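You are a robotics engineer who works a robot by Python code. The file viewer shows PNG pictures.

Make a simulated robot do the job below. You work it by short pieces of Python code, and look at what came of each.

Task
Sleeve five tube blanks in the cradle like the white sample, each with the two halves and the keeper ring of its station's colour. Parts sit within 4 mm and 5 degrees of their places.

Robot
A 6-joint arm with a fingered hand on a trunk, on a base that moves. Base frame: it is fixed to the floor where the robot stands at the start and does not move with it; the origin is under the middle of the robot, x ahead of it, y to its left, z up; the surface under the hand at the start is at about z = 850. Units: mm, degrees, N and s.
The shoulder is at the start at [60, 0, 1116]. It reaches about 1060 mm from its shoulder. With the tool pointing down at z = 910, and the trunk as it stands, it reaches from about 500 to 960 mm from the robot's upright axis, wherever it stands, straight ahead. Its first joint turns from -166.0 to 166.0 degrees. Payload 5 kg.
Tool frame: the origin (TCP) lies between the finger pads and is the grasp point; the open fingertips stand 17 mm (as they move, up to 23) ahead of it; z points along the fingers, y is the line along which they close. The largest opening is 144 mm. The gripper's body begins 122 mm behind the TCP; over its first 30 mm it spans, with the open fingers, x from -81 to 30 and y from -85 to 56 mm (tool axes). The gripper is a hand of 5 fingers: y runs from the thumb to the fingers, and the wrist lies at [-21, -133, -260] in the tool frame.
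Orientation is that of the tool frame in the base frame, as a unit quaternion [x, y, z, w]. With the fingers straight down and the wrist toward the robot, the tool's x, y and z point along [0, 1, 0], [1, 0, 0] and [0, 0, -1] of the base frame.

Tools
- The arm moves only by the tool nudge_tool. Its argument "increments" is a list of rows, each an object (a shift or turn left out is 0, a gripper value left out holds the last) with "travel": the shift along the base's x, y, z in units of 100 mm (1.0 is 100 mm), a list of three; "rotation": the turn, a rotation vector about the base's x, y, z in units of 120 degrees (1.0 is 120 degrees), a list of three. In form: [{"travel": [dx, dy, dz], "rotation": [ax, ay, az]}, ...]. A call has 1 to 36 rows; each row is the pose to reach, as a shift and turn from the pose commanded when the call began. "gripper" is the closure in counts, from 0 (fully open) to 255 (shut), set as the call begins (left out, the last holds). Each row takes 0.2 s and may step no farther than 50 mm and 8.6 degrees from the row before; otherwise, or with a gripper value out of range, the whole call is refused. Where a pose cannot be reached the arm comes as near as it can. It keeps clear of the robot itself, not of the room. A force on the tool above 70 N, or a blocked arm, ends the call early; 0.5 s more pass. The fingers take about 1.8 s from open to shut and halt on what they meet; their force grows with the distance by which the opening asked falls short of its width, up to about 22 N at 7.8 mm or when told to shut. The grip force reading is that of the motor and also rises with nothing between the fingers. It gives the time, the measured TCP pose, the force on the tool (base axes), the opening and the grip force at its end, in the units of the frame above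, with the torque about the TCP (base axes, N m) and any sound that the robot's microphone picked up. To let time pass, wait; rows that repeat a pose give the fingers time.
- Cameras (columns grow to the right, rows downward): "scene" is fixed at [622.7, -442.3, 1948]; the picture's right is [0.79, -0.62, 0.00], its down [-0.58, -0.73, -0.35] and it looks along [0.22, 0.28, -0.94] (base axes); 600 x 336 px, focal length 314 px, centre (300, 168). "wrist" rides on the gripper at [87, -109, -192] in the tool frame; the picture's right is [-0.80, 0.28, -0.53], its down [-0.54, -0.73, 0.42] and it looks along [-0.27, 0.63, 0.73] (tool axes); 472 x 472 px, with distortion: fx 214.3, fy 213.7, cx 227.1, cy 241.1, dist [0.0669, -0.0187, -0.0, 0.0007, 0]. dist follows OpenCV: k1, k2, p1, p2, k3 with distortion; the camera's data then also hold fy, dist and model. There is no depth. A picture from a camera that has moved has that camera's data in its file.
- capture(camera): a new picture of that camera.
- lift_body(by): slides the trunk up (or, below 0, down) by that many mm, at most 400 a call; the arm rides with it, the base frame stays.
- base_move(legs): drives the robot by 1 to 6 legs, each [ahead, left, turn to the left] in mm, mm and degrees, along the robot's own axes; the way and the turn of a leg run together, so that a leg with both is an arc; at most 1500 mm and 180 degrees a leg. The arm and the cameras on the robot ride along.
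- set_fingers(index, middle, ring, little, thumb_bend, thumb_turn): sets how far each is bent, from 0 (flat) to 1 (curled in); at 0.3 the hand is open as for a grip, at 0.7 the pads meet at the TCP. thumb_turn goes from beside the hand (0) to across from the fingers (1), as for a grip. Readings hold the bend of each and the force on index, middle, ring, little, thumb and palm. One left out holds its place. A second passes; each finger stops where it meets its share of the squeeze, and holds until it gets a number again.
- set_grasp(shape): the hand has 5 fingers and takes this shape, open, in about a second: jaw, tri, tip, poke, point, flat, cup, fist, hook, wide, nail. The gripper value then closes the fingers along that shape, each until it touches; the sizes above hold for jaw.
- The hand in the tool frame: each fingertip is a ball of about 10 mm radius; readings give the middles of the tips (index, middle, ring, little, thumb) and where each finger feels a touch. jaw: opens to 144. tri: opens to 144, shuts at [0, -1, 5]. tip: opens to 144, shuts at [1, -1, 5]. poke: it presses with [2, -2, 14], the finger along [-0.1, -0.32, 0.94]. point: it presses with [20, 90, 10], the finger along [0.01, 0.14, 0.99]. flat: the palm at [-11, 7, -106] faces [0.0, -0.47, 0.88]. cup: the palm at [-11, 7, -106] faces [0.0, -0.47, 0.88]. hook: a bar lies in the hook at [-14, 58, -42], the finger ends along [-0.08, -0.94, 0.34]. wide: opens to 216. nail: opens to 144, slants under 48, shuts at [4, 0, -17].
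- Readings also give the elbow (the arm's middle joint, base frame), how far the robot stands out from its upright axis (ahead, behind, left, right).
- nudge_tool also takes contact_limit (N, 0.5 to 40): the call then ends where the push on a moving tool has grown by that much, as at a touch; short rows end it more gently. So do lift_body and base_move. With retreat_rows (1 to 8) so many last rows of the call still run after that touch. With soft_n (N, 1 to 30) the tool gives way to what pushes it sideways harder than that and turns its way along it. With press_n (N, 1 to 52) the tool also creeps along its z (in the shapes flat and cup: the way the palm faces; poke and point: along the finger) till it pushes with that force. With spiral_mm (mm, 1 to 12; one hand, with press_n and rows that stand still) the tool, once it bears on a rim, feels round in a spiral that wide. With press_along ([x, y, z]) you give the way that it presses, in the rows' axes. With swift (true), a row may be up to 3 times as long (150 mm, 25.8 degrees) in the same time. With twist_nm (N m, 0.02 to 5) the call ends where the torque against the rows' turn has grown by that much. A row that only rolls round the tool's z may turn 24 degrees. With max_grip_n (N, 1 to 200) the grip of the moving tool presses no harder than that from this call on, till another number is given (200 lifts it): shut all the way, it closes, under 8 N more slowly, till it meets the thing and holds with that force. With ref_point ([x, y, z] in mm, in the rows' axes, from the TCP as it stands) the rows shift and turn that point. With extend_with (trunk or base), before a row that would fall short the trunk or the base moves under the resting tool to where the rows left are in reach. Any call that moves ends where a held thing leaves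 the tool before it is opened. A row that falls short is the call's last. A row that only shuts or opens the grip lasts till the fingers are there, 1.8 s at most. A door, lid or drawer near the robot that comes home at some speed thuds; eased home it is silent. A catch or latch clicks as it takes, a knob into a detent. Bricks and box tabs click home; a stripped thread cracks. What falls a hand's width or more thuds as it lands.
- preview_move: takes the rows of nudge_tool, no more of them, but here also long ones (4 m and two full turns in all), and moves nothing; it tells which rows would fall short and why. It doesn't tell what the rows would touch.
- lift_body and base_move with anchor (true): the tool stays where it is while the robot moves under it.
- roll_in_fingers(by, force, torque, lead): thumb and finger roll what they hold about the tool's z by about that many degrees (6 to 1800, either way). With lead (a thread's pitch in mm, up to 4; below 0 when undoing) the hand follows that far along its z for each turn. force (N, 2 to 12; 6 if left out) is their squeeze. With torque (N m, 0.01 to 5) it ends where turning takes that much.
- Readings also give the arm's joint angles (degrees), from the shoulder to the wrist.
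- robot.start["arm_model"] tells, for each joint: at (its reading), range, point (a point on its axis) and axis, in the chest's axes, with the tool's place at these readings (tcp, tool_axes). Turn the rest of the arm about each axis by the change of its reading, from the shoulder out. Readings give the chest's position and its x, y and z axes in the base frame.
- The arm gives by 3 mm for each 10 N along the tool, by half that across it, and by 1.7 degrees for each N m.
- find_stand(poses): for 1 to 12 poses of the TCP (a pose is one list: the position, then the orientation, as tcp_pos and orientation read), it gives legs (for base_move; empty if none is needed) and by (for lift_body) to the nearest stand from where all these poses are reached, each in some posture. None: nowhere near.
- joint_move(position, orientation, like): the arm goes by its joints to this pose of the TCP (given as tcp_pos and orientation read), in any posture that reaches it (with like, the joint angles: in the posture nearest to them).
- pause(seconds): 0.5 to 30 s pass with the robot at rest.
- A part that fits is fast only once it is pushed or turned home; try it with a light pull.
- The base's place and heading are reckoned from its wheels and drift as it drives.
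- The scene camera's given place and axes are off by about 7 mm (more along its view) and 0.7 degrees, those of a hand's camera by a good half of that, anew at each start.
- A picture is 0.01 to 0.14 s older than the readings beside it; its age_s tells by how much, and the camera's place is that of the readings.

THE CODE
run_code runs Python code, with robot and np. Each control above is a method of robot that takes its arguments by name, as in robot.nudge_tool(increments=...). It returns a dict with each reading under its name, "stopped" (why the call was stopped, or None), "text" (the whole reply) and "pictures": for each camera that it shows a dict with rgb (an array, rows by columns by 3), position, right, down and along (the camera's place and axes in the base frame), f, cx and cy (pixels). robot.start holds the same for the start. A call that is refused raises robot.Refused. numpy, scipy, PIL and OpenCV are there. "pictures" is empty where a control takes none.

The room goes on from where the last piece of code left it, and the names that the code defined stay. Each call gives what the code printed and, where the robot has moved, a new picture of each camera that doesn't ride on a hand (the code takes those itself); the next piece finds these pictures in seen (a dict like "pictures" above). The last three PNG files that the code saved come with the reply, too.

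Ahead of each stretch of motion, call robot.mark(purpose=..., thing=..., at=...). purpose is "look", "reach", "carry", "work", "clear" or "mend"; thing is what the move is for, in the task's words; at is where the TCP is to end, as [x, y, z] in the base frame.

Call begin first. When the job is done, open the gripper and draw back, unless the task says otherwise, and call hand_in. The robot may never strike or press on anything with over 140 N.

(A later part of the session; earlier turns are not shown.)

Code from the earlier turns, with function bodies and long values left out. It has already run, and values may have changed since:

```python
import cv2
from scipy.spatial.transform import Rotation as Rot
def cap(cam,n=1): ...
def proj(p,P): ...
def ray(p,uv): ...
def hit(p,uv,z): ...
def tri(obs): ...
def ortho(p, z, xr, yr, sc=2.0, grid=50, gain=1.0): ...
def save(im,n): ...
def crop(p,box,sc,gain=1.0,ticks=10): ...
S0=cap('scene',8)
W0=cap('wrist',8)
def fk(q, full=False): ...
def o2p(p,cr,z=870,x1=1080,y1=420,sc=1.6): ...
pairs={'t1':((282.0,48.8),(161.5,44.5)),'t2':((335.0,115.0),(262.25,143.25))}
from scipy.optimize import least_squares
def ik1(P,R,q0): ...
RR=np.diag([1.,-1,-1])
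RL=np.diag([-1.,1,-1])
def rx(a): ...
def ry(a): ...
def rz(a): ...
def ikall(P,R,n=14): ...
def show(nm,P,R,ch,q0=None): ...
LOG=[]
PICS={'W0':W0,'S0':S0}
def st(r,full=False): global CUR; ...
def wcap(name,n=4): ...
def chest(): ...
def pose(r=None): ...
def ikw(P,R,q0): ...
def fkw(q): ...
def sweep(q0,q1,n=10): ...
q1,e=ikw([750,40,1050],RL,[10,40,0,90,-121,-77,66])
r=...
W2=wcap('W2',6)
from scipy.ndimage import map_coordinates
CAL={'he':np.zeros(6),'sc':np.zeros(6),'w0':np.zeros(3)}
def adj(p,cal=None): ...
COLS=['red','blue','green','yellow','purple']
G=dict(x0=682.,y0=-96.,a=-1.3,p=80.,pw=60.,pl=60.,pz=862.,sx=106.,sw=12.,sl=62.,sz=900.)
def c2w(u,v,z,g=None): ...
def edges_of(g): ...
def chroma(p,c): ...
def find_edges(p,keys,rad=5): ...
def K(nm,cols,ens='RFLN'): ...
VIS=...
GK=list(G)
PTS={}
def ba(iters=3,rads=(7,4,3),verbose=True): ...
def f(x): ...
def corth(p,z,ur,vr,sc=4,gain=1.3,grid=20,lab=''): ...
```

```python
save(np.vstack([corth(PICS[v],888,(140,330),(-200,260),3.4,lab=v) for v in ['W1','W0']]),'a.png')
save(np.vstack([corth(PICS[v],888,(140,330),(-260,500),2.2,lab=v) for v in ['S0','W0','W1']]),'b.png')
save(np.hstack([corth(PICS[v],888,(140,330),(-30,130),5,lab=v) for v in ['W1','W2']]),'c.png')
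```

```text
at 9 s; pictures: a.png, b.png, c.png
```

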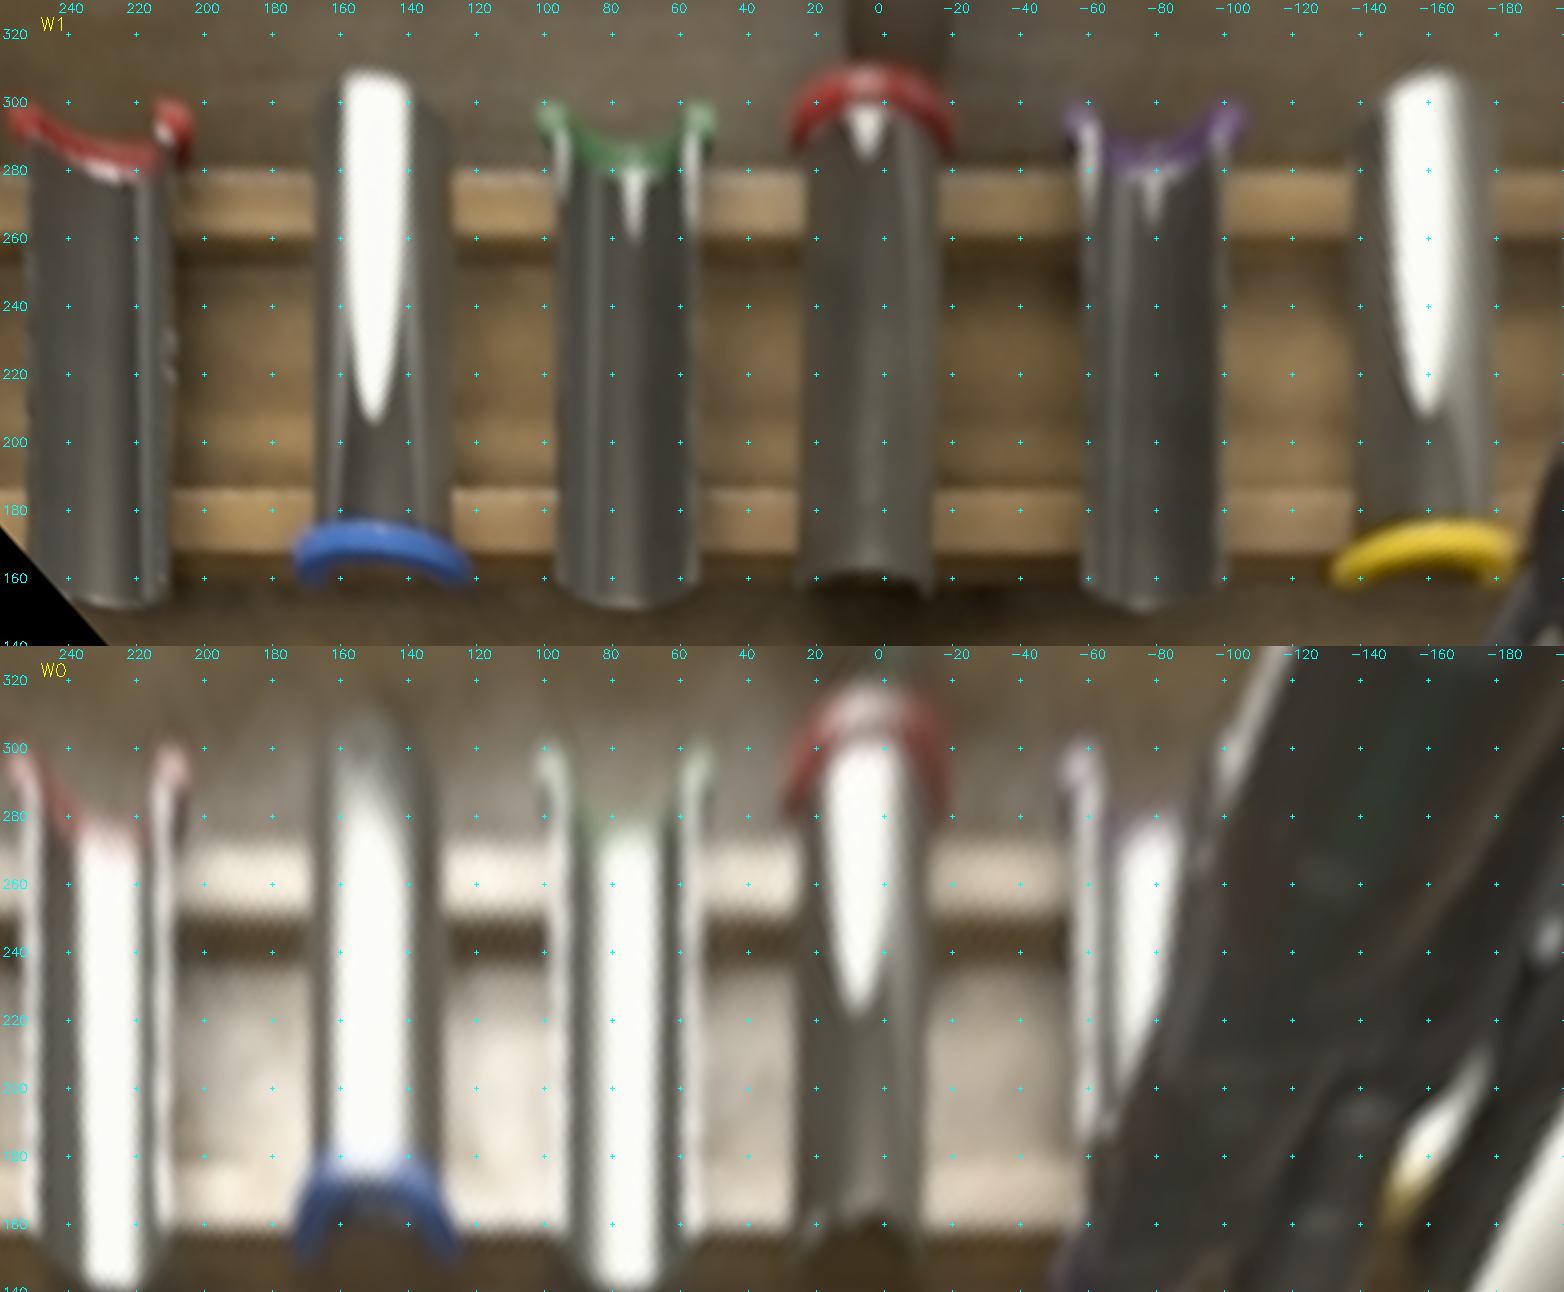

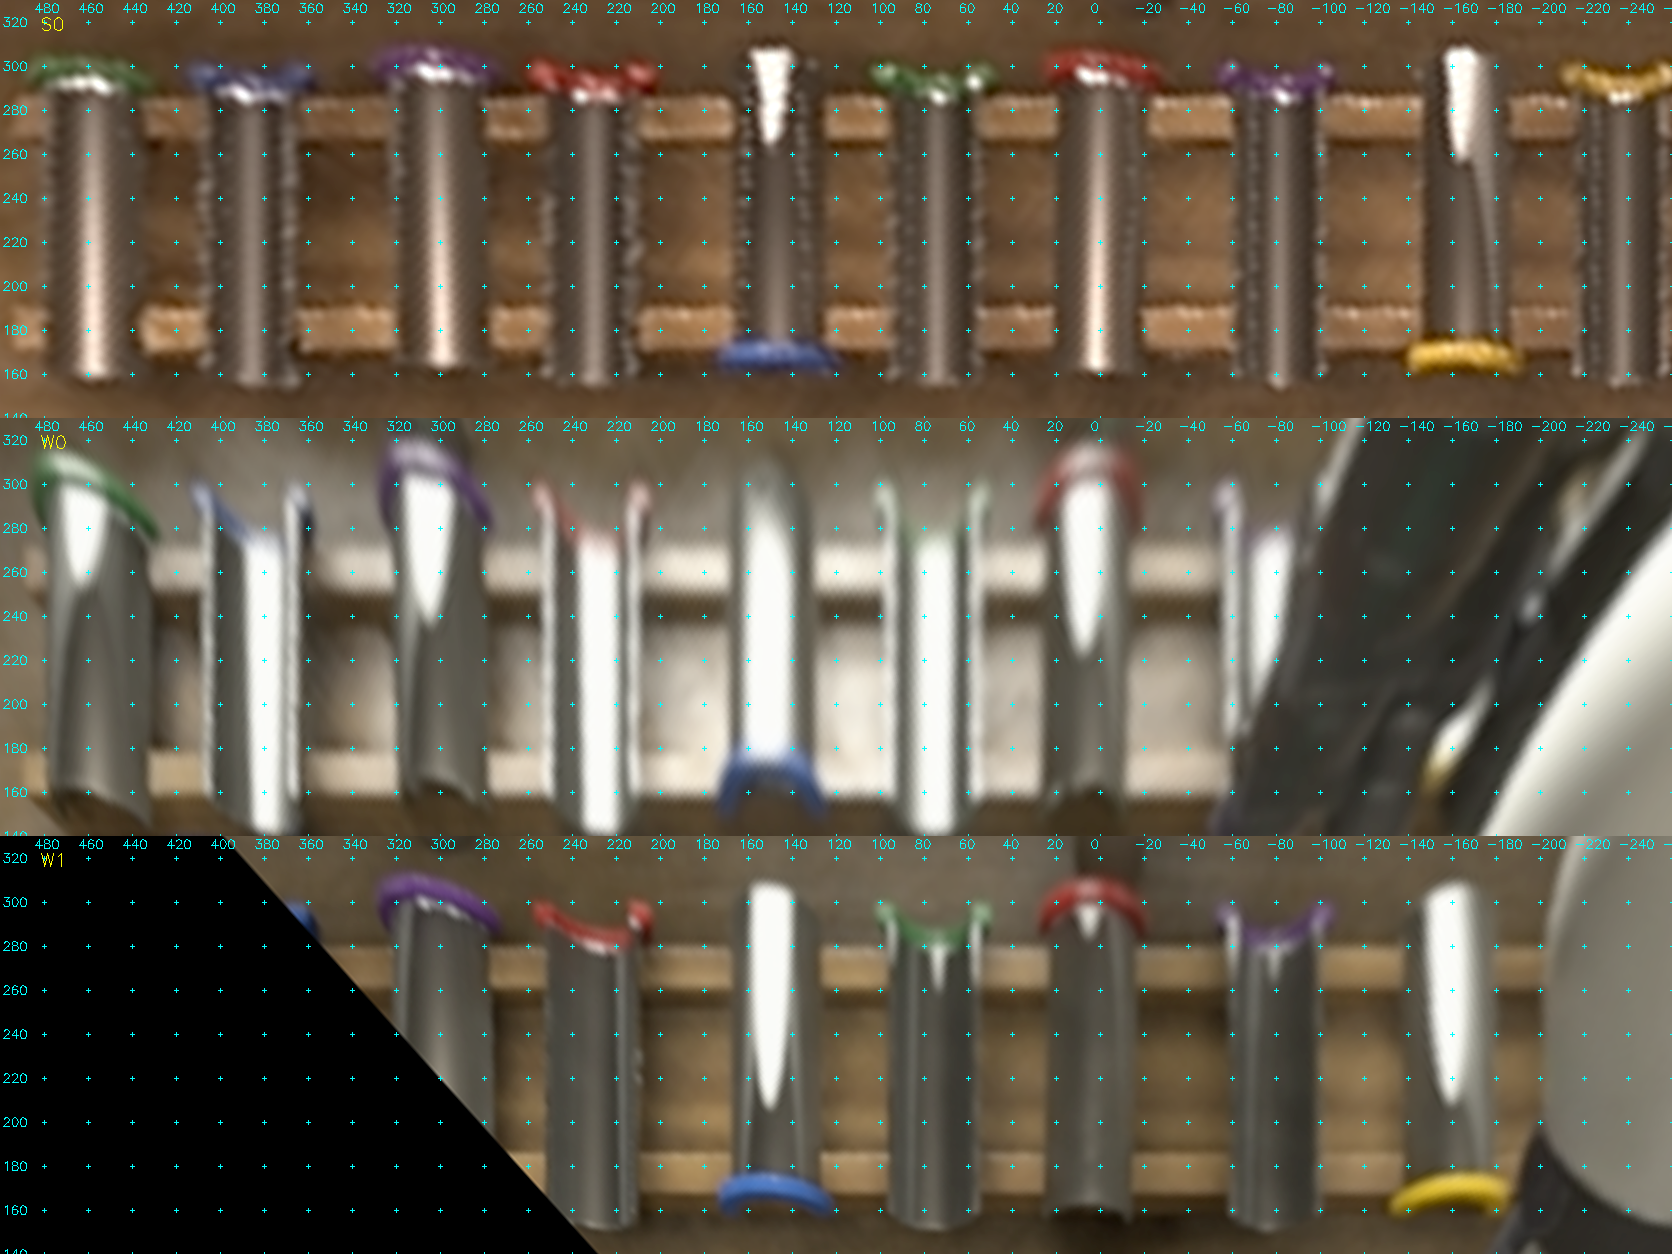

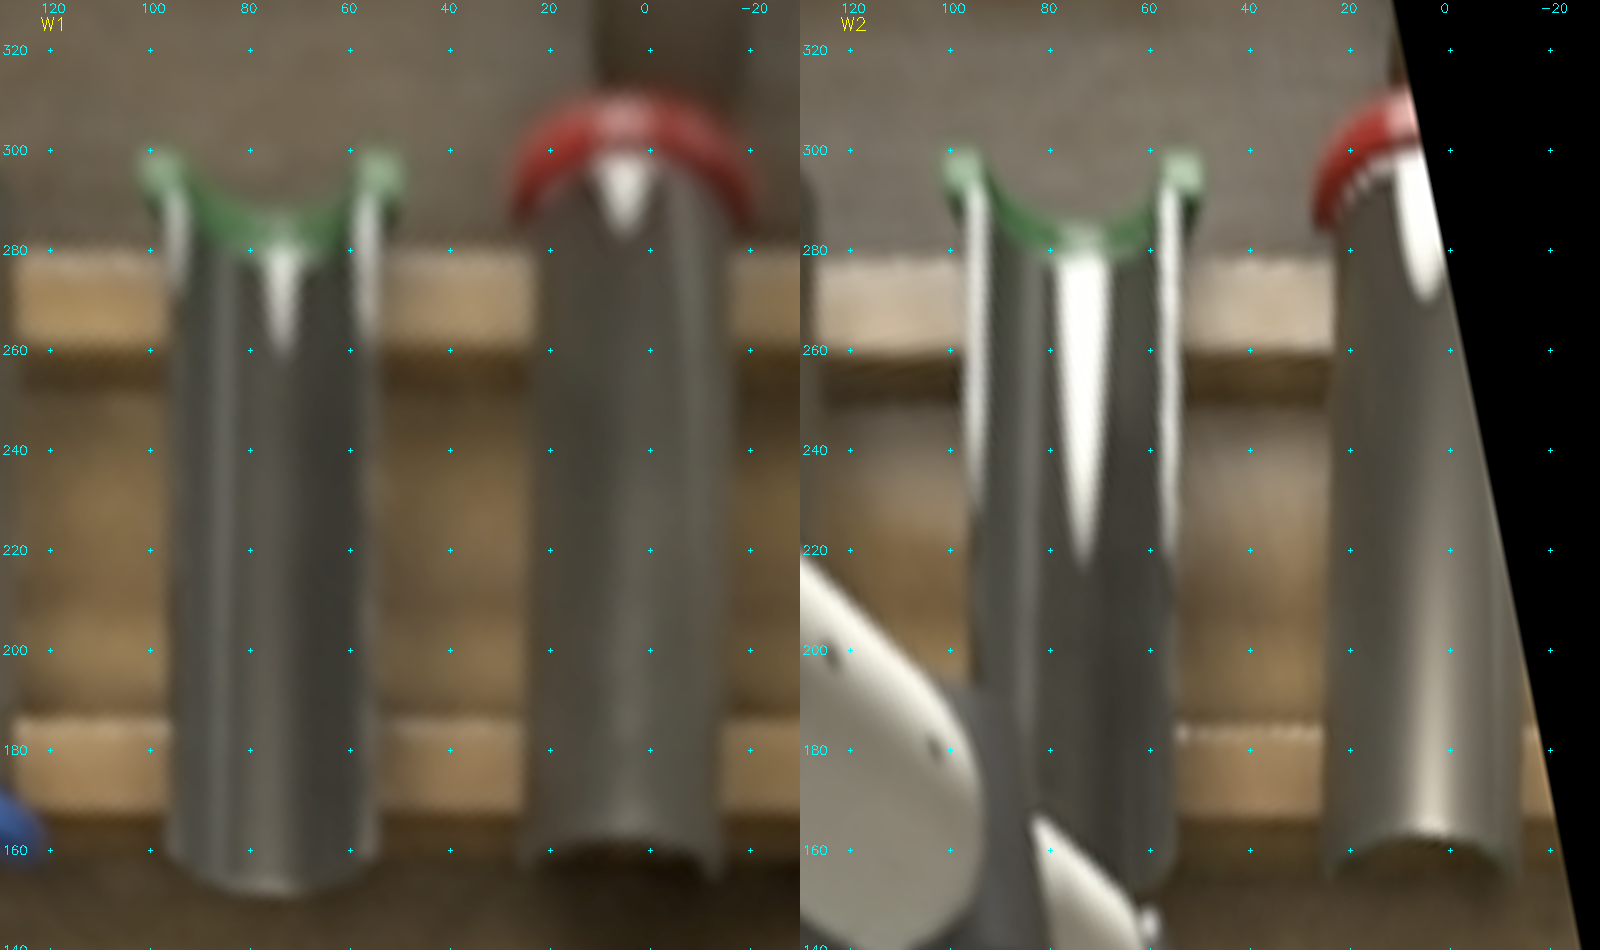

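```python
from scipy.spatial.transform import Slerp
CMD=[np.array([750,40,1050.]),rz(-1.3)@RL]
def mkpath(wps,v=45.,w=7.5,rnd=25.,ease=True,vend=None):
    Ps=[CMD[0]]+[np.array(p,float) for p,_ in wps]; Rs=[CMD[1]]
    for _,R in wps: Rs.append(Rs[-1] if R is None else R)
    # dense sampling in 'row time'
    segT=[max(np.linalg.norm(Ps[i+1]-Ps[i])/v,np.degrees(Rot.from_matrix(Rs[i+1]@Rs[i].T).magnitude())/w,1e-3) for i in range(len(wps))]
    T=np.r_[0,np.cumsum(segT)]; sl=Slerp(T,Rot.from_matrix(np.array(Rs)))
    def pos(t):
        i=min(np.searchsorted(T,t,side='right')-1,len(wps)-1); s=(t-T[i])/segT[i]; P=Ps[i]+s*(Ps[i+1]-Ps[i])
        for k in range(1,len(wps)):
            h=min(rnd/v,segT[k-1]/2,segT[k]/2)
            if h>1e-3 and abs(t-T[k])<h:
                a=Ps[k]+(Ps[k-1]-Ps[k])*h/segT[k-1]; b=Ps[k]+(Ps[k+1]-Ps[k])*h/segT[k]; s=(t-T[k]+h)/(2*h)
                P=(1-s)**2*a+2*s*(1-s)*Ps[k]+s*s*b
        return P
    tot=T[-1]
    if ease:
        n=int(np.ceil(tot+1.6)); ww=np.ones(n)
        if n>=5: ww[0]=.45; ww[1]=.85; ww[-1]=.3; ww[-2]=.75
        elif n>=3: ww[0]=.7; ww[-1]=.5
    else: n=max(1,int(np.ceil(tot-1e-6))); ww=np.ones(n)
    ts=np.minimum(np.cumsum(ww)/ww.sum()*tot,tot)
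    return [(pos(t),sl(t).as_matrix()) for t in ts]
def rows_of(path):
    return [{'travel':((P-CMD[0])/100).tolist(),'rotation':(np.degrees(Rot.from_matrix(R@CMD[1].T).as_rotvec())/120).tolist()} for P,R in path]
def run(path,quiet=False,**kw):
    r=robot.nudge_tool(increments=rows_of(path),**kw)
    global CUR
    if quiet: CUR=r; LOG.append({k:v for k,v in r.items() if k!='pictures'})
    else: st(r)
    if r['stopped'] or kw.get('press_n') or kw.get('soft_n'):
        CMD[0],CMD[1]=pose(r); 
        if not quiet: print('   TEXT:',r['text'].split('\n')[0][:300], '|', r['text'].split('\n')[-1][:300])
    else: CMD[0],CMD[1]=path[-1][0].copy(),path[-1][1].copy()
    if not quiet:
        P,R=pose(r); print('   err',(P-path[-1][0]).round(1),np.degrees(Rot.from_matrix(R@path[-1][1].T).as_rotvec()).round(2),'uvz',w2c(P).round(1), r.get('sound',''))
    return r
def go(wps,v=45.,w=7.5,rnd=25.,ease=True,hold=0,**kw):
    path=mkpath(wps,v,w,rnd,ease); path+=[path[-1]]*hold
    return run(path,**kw)
def w2c(P,g=None):
    g=g or G; a=np.radians(g['a']); d=np.asarray(P,float)-[g['x0'],g['y0'],0]
    return np.stack([d[...,0]*np.cos(a)+d[...,1]*np.sin(a),-d[...,0]*np.sin(a)+d[...,1]*np.cos(a),d[...,2]],-1)
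def RLc(yaw=0): return rz(G['a']+yaw)@RL
def RRc(yaw=0): return rz(G['a']+yaw)@RR
P=c2w(232,230.5,935)
robot.mark(purpose='reach',thing='red lower half',at=c2w(232,230.5,894).round().tolist())
r=go([(c2w(215,222,985),RLc()),(P,None)],gripper=158)
print(r['text'])
W3=wcap('W3',6)
save(crop(W3,(0,0,472,472),3,1.2,ticks=20),'a.png')
save(corth(W3,888,(80,340),(100,480),4),'b.png')
```

```text
t 10.4 tcp [919.2, 132.9, 934.8] q [0.009, 1.0, 0.0, -0.001] F [-0.2, -0.4, 0.5] T [0.0, 0.0, -0.02] w 53.2 gf 0.0 stop None
   J [-5.7, 40.9, 0.0, 77.5, -117.2, -75.0, 98.2] ff [0.1, 0.1, 0.1, 0.0, 0.1, 0.0] tips [[11.6, 35.2, 6.0], [-12.7, 35.0, 4.5], [-34.8, -9.9, -80.2], [-52.1, -11.7, -88.9], [-0.4, -36.9, 4.2]]
   err [-2.   0.9 -0.2] [0.   0.11 0.25] uvz [229.9 231.3 934.8] 
time_s: 10.4
tcp_pos: [919.2, 132.9, 934.8]
orientation: [0.009, 1.0, 0.0, -0.001]
force: [-0.2, -0.4, 0.5]
torque: [0.0, 0.0, -0.02]
width: 53.2
gripper_force: 0.0
shape: tri
bend: [0.56, 0.56, 0.96, 0.97, 0.55, 1.0]
finger forces: [0.1, 0.1, 0.1, 0.0, 0.1, 0.0]
fingertips: [[11.6, 35.2, 6.0], [-12.7, 35.0, 4.5], [-34.8, -9.9, -80.2], [-52.1, -11.7, -88.9], [-0.4, -36.9, 4.2]]
joint angles: [-5.7, 40.9, 0.0, 77.5, -117.2, -75.0, 98.2]
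elbow: [560.1, -40.8, 1359.1]
joints allow a turn about the tool's z of: [60.0, -60.0]
trunk travel left (down, up): [-525.0, 65.0]
robot x, y, heading: [241.2, -71.5, 0.4]
stands out: [771.0, 319.0, 319.0, 319.0]
chest position: [242.5, -67.0, 1114.8]
chest axes: [[1.0, 0.0045, -0.0016], [-0.0045, 1.0, -0.0007], [0.0016, 0.0007, 1.0]]
at 10 s; pictures: scene, a.png, b.png
```

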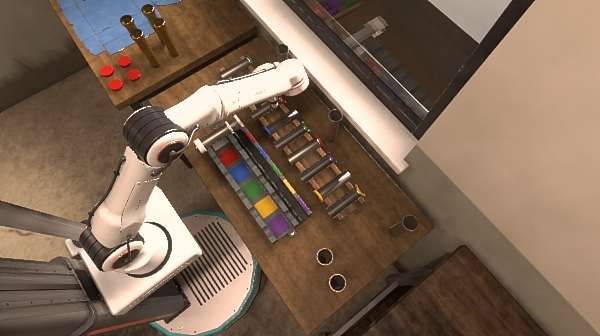

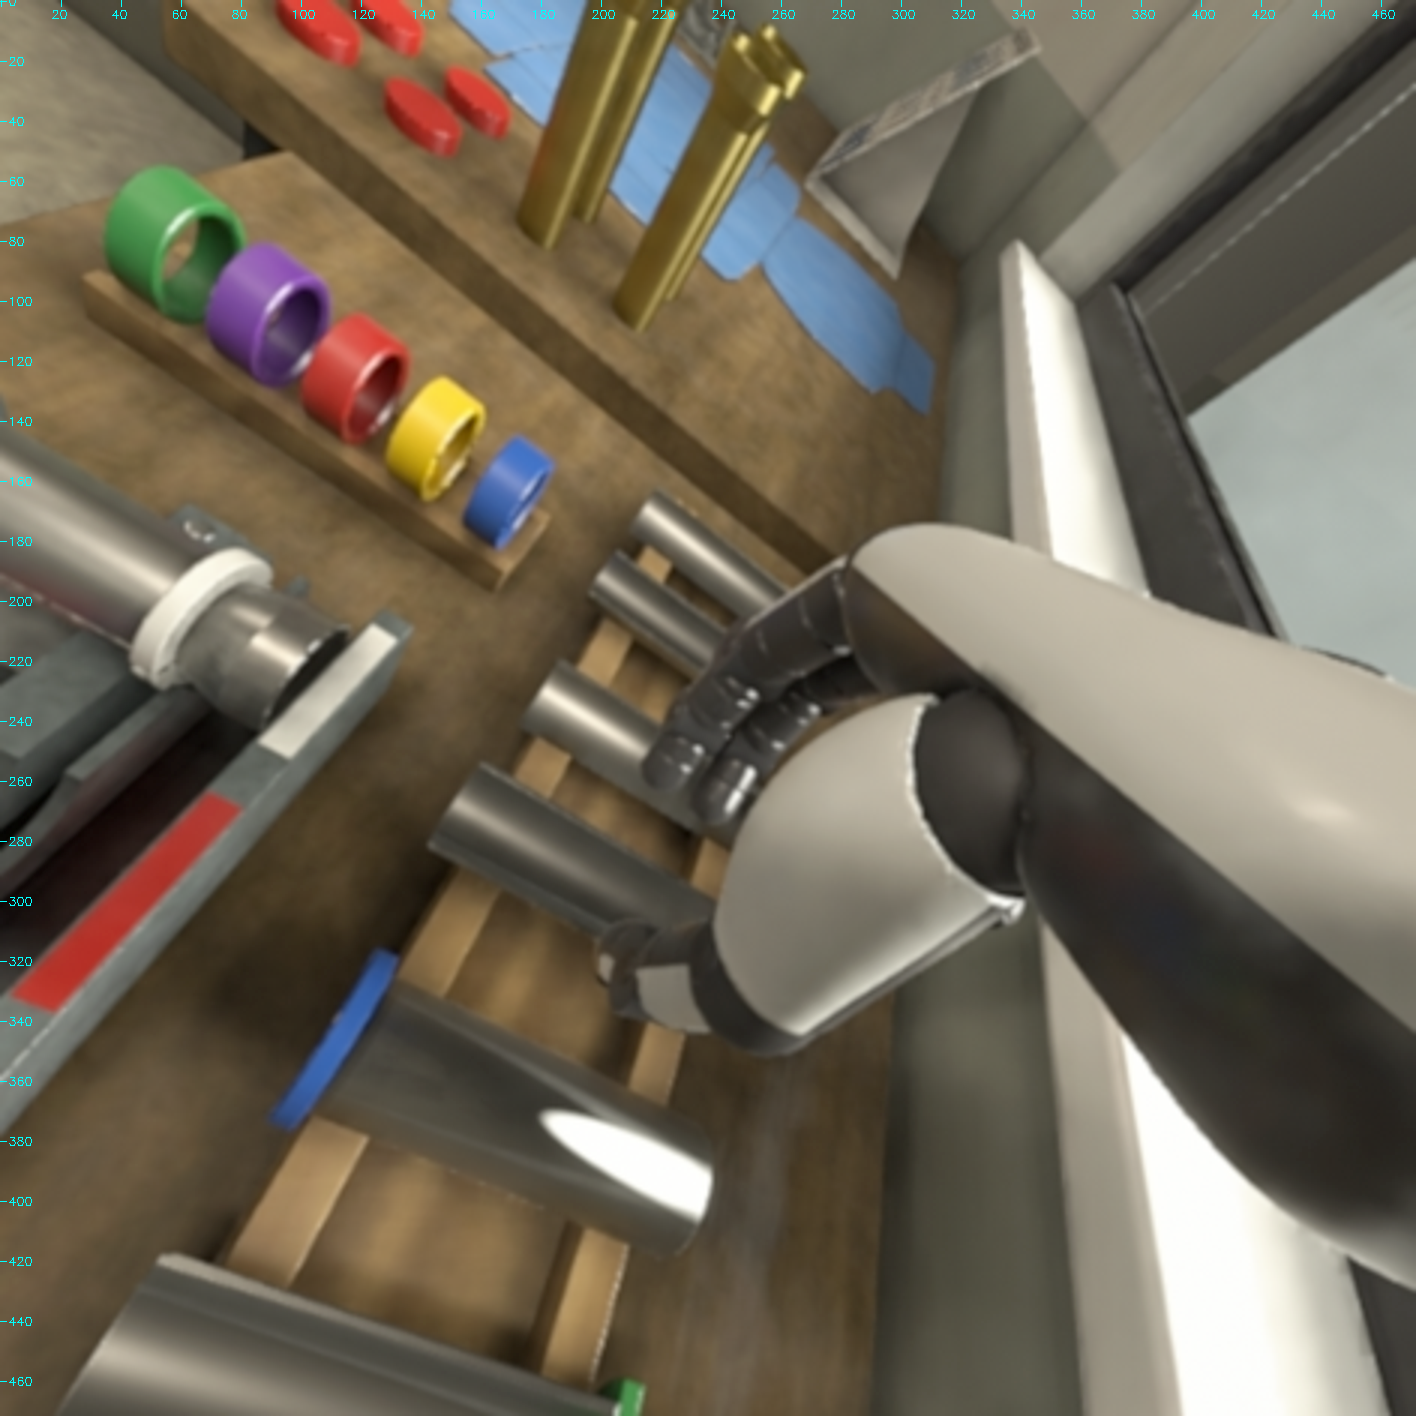

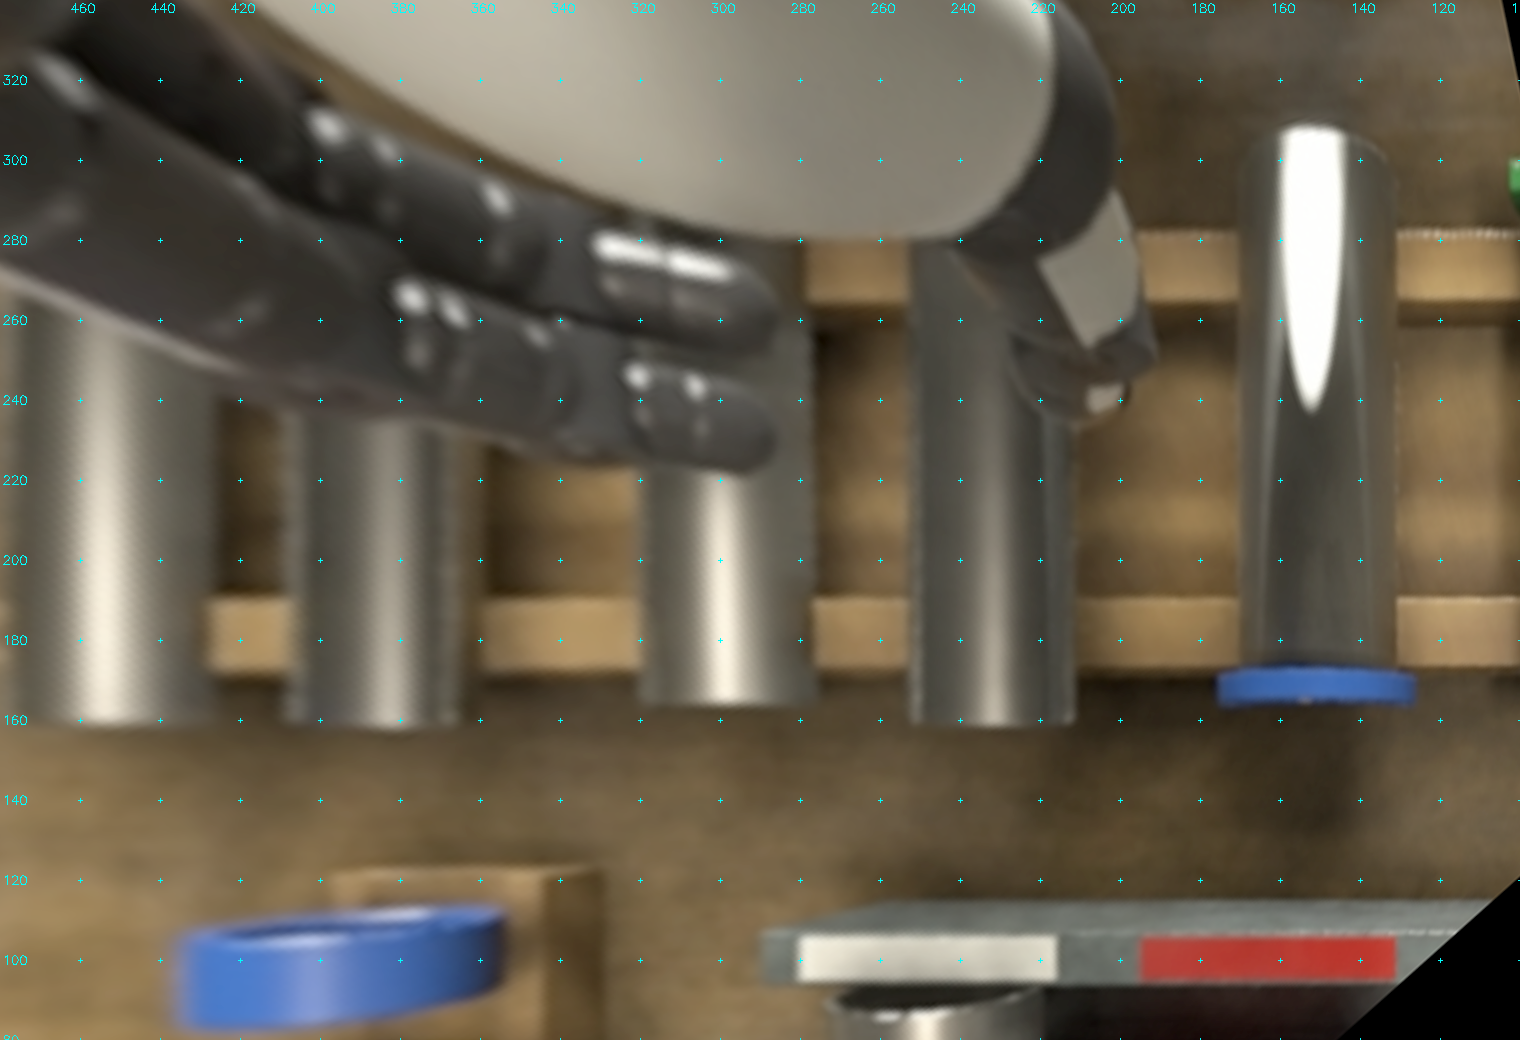

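```python
VIS['W3']=K('s',['red'])
def cpix(v,z,ur,vr,sc,c,r,c0=0,r0=0):
    # pixel of a point picked in a corth picture
    return proj(adj(PICS[v]),c2w(ur[1]-(r-r0)/sc,vr[1]-(c-c0)/sc,z))
PTS['gl_L']=[('W1',cpix('W1',888,(140,330),(-30,130),5,160,170)),('W2',cpix('W2',888,(140,330),(-30,130),5,963,170,800)),('W0',cpix('W0',888,(140,330),(-200,260),3.4,548,763,0,646))]
PTS['gl_R']=[('W1',cpix('W1',888,(140,330),(-30,130),5,380,172)),('W2',cpix('W2',888,(140,330),(-30,130),5,1182,172,800)),('W0',cpix('W0',888,(140,330),(-200,260),3.4,698,763,0,646))]
ba(2,(4,3))
def draw(im,p,box,sc,polys,col=(0,255,0)):
    pa=adj(p)
    for L in polys:
        L=np.asarray(L,float); d=L-pa['position']
        if ((d@pa['along'])<0.35*np.linalg.norm(d,axis=1)).any(): continue
        uv=(proj(pa,L)+.5-np.array(box[:2]))*sc
        cv2.polylines(im,[np.round((uv-.5)*16).astype(np.int32)],False,col,1,cv2.LINE_AA,4)
    return im
def ball(p,C,r):
    d=C-adj(p)['position']; d/=np.linalg.norm(d); a=np.cross(d,[0,0,1.]); a/=np.linalg.norm(a); b=np.cross(d,a); t=np.linspace(0,2*np.pi,40)
    return C+r*(np.outer(np.cos(t),a)+np.outer(np.sin(t),b))
def tipsw(p):
    R=Rot.from_quat(p['quat']).as_matrix(); return p['tcp']+np.array(p['tips'])@R.T
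def seg(a,b,n=8): return np.linspace(a,b,n)
def arc(u,v,z,r,a0=0,a1=360):
    t=np.radians(np.linspace(a0,a1,40)); return c2w(u+0*t,v+r*np.cos(t),z+r*np.sin(t))
HL,HR,FR,FT=140.,21.,26.,7.
def halfm(u0,v,z,up,flip=False,dv=0):
    # u0 near end
    a=(0,180) if up else (180,360); u1=u0+HL; va,vb=v-dv/2,v+dv/2
    f0,f1,vf=((u0,u0+FT,va) if flip else (u1-FT,u1,vb))
    L=[arc(u0,va,z,HR,*a),arc(u1,vb,z,HR,*a),arc(f0,vf,z,FR,*a),arc(f1,vf,z,FR,*a)]
    for s in(-1,1): L.append(seg(c2w(u0,va+s*HR,z),c2w(u1,vb+s*HR,z)))
    return L
box=(80,200,300,420); im=crop(W3,box,6.5,1.3)
draw(im,W3,box,6.5,[ball(W3,c,10) for c in tipsw(W3)[[0,1,4]]],(255,0,255))
draw(im,W3,box,6.5,halfm(159,231,888,False)+halfm(164,149,876,True,True)+halfm(164,301,876,True))
save(im,'a.png')
box=(0,130,150,270); im=crop(W3,box,10,1.3)
draw(im,W3,box,10,halfm(-76,240,900,True)+[arc(95,240,900,23),arc(80,240,900,23)])
save(im,'b.png')
```

```text
{'x0': (np.float64(684.15), np.float64(0.71)), 'y0': (np.float64(-93.24), np.float64(0.71)), 'a': (np.float64(-1.23), np.float64(0.21)), 'p': (np.float64(80.37), np.float64(0.31)), 'pw': (np.float64(60.2), np.float64(0.26)), 'pl': (np.float64(62.0), np.float64(0.28)), 'pz': (np.float64(858.06), np.float64(4.07)), 'sx': (np.float64(103.21), np.float64(0.42)), 'sw': (np.float64(10.44), np.float64(0.14)), 'sl': (np.float64(60.46), np.float64(0.37)), 'sz': (np.float64(900.42), np.float64(3.97))}
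{'he': array([ 2.12,  3.04, -0.39,  0.41,  0.02,  0.08]), 'sc': array([ 1.39,  7.27, -2.46, -0.53,  0.06, -0.18]), 'w0': array([-1.73,  0.92,  0.01])} he sd [2.05 1.8  2.68 0.14 0.15 0.17]
{'W0': 108, 'W1': 119, 'W2': 95, 'S0': 130, 'W3': 12} rms 0.59
{'W0': [-0.04, 0.02, 0.14, 0.01, 0.01, -0.0], 'W1': [-0.04, -0.02, -0.54, 0.0, 0.0, 0.06], 'W2': [0.08, 0.07, 0.17, 0.03, -0.01, -0.04], 'W3': [0.02, -0.03, 0.08, -0.0, 0.0, -0.0]}
t1 [1063.4  223.2 1021.6]
t2 [1039.7 -105.2 1019.5]
t4 [ 720.1 -435.6 1023.8]
gl_L [984.7  -1.2 884.7]
gl_R [982.5 -45.6 885.7]
at 10 s; pictures: a.png, b.png
```

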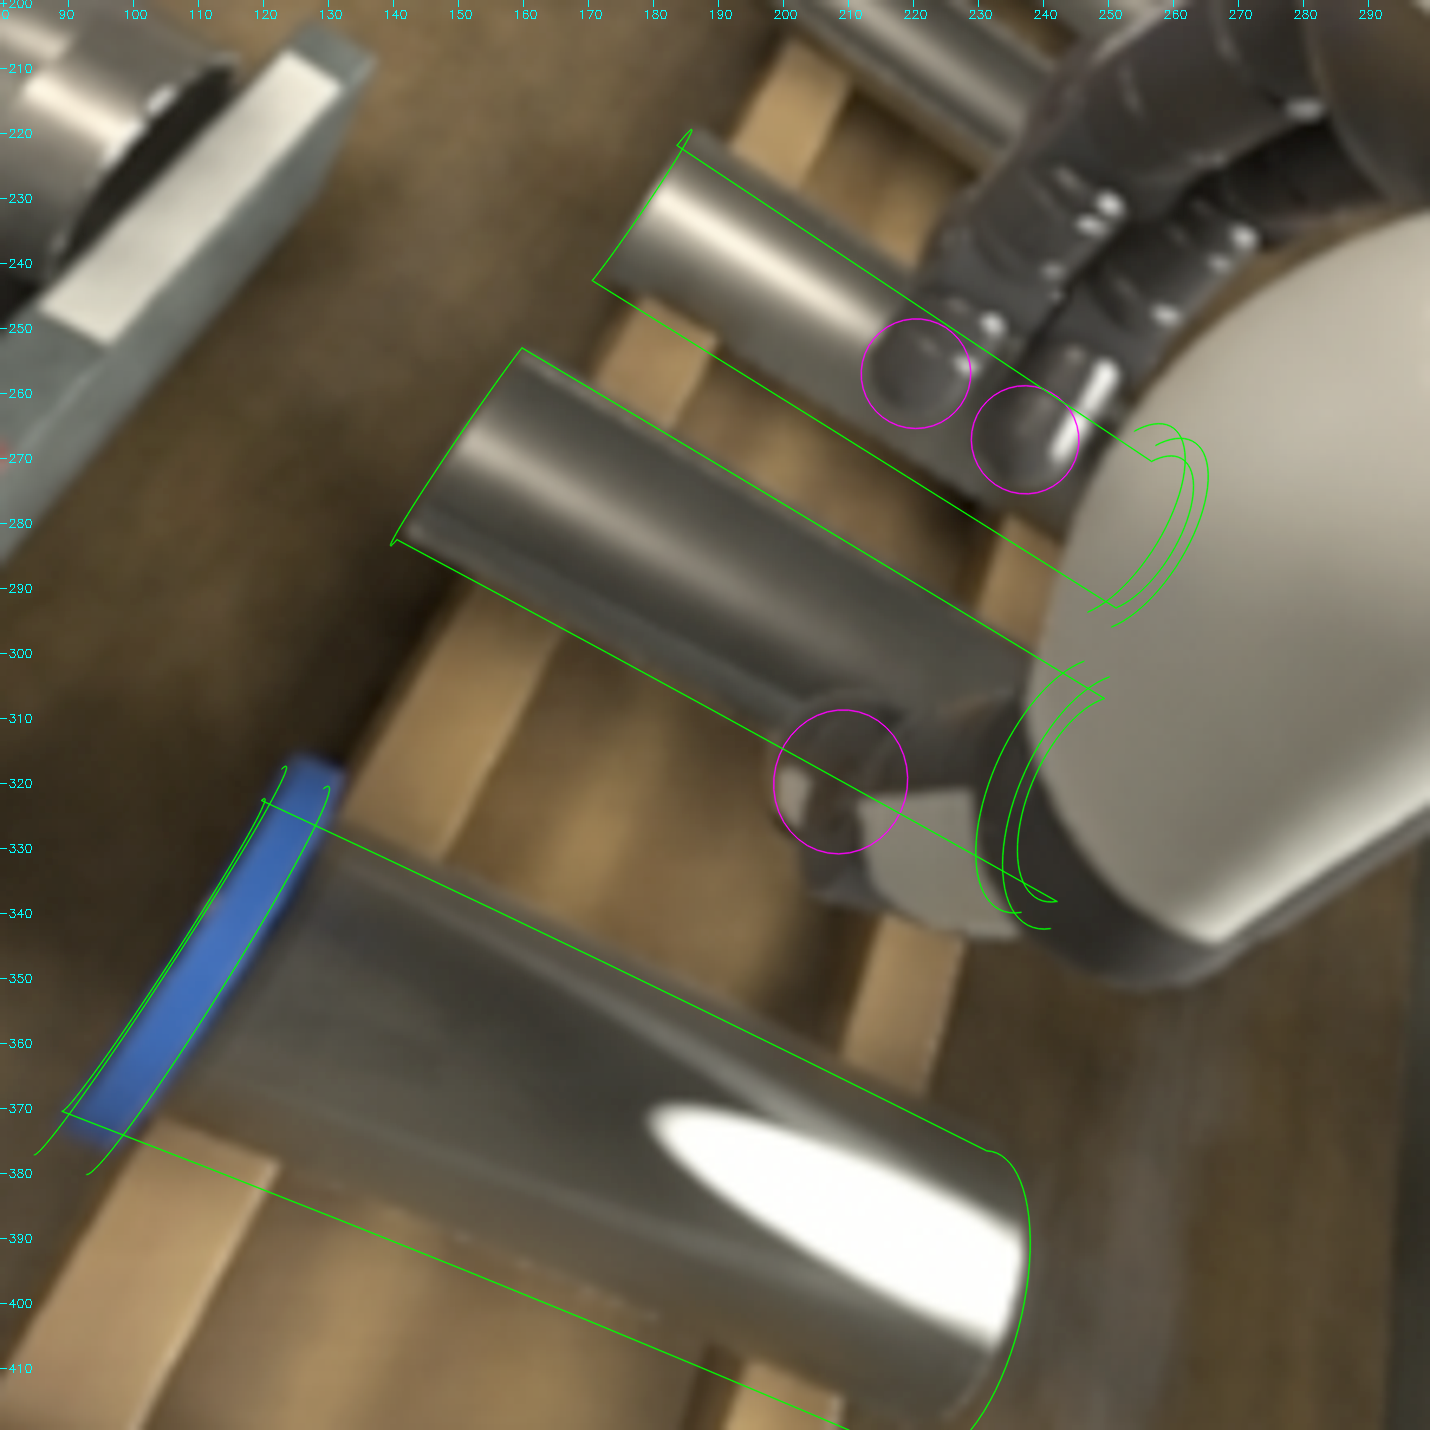

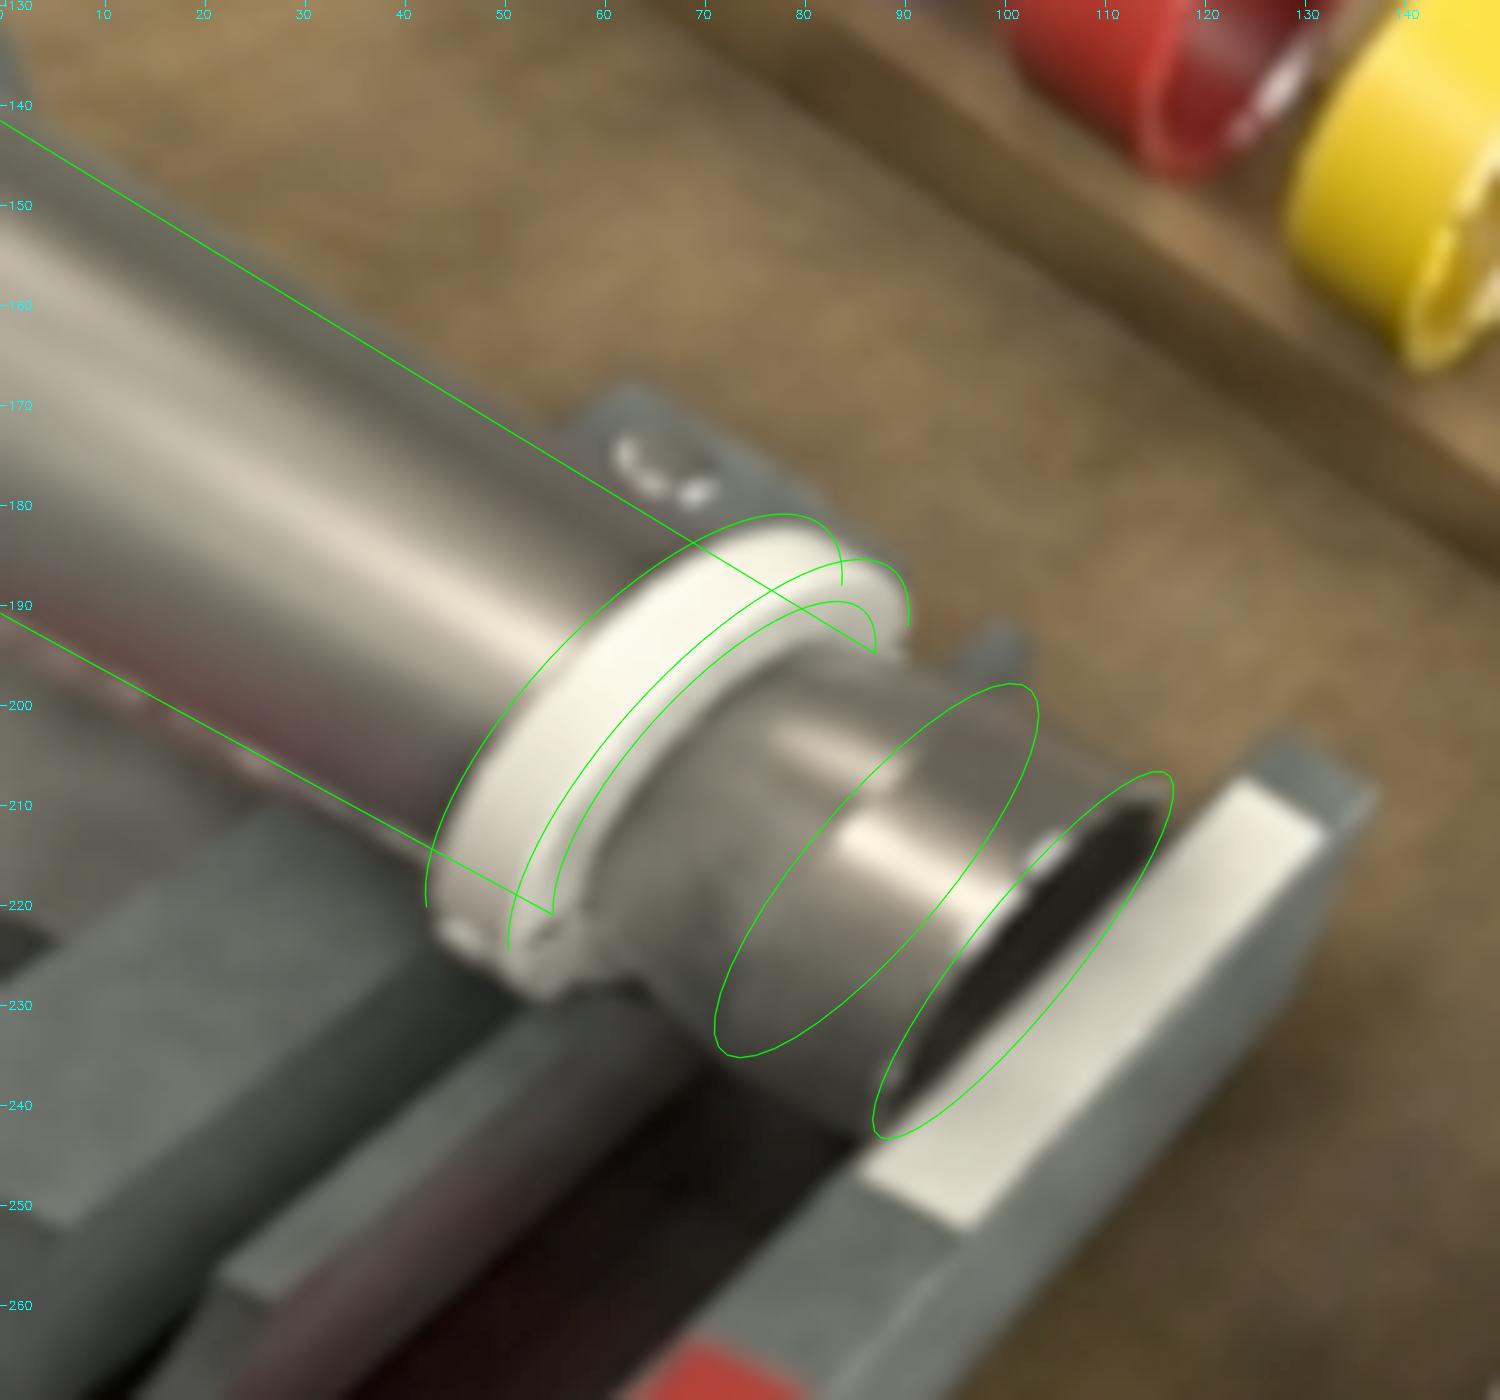

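```python
P,R=pose(); off=P-CMD[0]; print('off',off)
tg=c2w(232,233,887)
r=go([(c2w(232,233,915)-off*[.5,.5,0],None),(tg-off*[.5,.5,0],None)],v=12,contact_limit=5)
if not r['stopped']:
    W4=wcap('W4',4)
    r=run([tuple(CMD)],gripper=255,max_grip_n=12)
    print(r['text'])
    W5=wcap('W5',4)
    box=(80,200,300,420)
    save(np.hstack([crop(W4,box,3.6,1.3),crop(W5,box,3.6,1.3)]),'a.png')
```

```text
off [-2.03471575  0.85825488 -0.2       ]
t 13.0 tcp [922.5, 134.2, 890.4] q [0.011, 1.0, 0.001, 0.0] F [0.8, -1.0, 0.7] T [0.05, -0.03, -0.02] w 54.6 gf 0.1 stop stopped in row 6: the force on the tool changed by as much as was asked; the commanded pose now lies on the row's line, as far along as the tool got
   J [-5.7, 44.6, 0.0, 78.0, -116.8, -71.0, 93.4] ff [0.0, 1.8, 0.0, 0.0, 0.0, 0.0] tips [[12.2, 36.5, 4.3], [-13.2, 36.5, 5.7], [-35.0, -9.9, -79.2], [-51.6, -11.0, -87.0], [-0.3, -37.3, 4.2]]
   TEXT: time_s: 13.0 | stopped in row 6: the force on the tool changed by as much as was asked; the commanded pose now lies on the row's line, as far along as the tool got
   err [ 0.4 -0.1  3.4] [ 0.11 -0.    0.02] uvz [233.4 232.5 890.4]
at 13 s; pictures: scene
```

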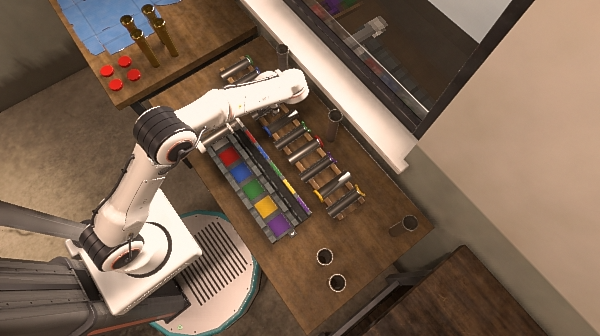

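```python
print(r['text'])
W4=wcap('W4',4)
box=(80,190,300,410); im=crop(W4,box,6.5,1.4)
draw(im,W4,box,6.5,[ball(W4,c,10) for c in tipsw(W4)[[0,1,4]]],(255,0,255))
draw(im,W4,box,6.5,halfm(159,232.3,885.5,False)+halfm(164,151,873,True,True)+halfm(164,303,873,True))
save(im,'a.png')
```

```text
time_s: 13.0
tcp_pos: [922.5, 134.2, 890.4]
orientation: [0.011, 1.0, 0.001, 0.0]
force: [0.8, -1.0, 0.7]
torque: [0.05, -0.03, -0.02]
width: 54.6
gripper_force: 0.1
shape: tri
bend: [0.55, 0.55, 0.95, 0.96, 0.55, 1.0]
finger forces: [0.0, 1.8, 0.0, 0.0, 0.0, 0.0]
fingertips: [[12.2, 36.5, 4.3], [-13.2, 36.5, 5.7], [-35.0, -9.9, -79.2], [-51.6, -11.0, -87.0], [-0.3, -37.3, 4.2]]
touch: [-, [-12.4, 62.1, -0.9], -, -, -]
joint angles: [-5.7, 44.6, 0.0, 78.0, -116.8, -71.0, 93.4]
elbow: [575.1, -37.7, 1338.7]
joints allow a turn about the tool's z of: [60.0, -60.0]
trunk travel left (down, up): [-525.0, 65.0]
robot x, y, heading: [241.3, -71.5, 0.4]
stands out: [773.0, 319.0, 319.0, 319.0]
chest position: [242.5, -67.1, 1114.7]
chest axes: [[1.0, 0.0044, -0.0015], [-0.0044, 1.0, -0.0007], [0.0015, 0.0007, 1.0]]
stopped in row 6: the force on the tool changed by as much as was asked; the commanded pose now lies on the row's line, as far along as the tool got
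at 13 s; pictures: a.png
```

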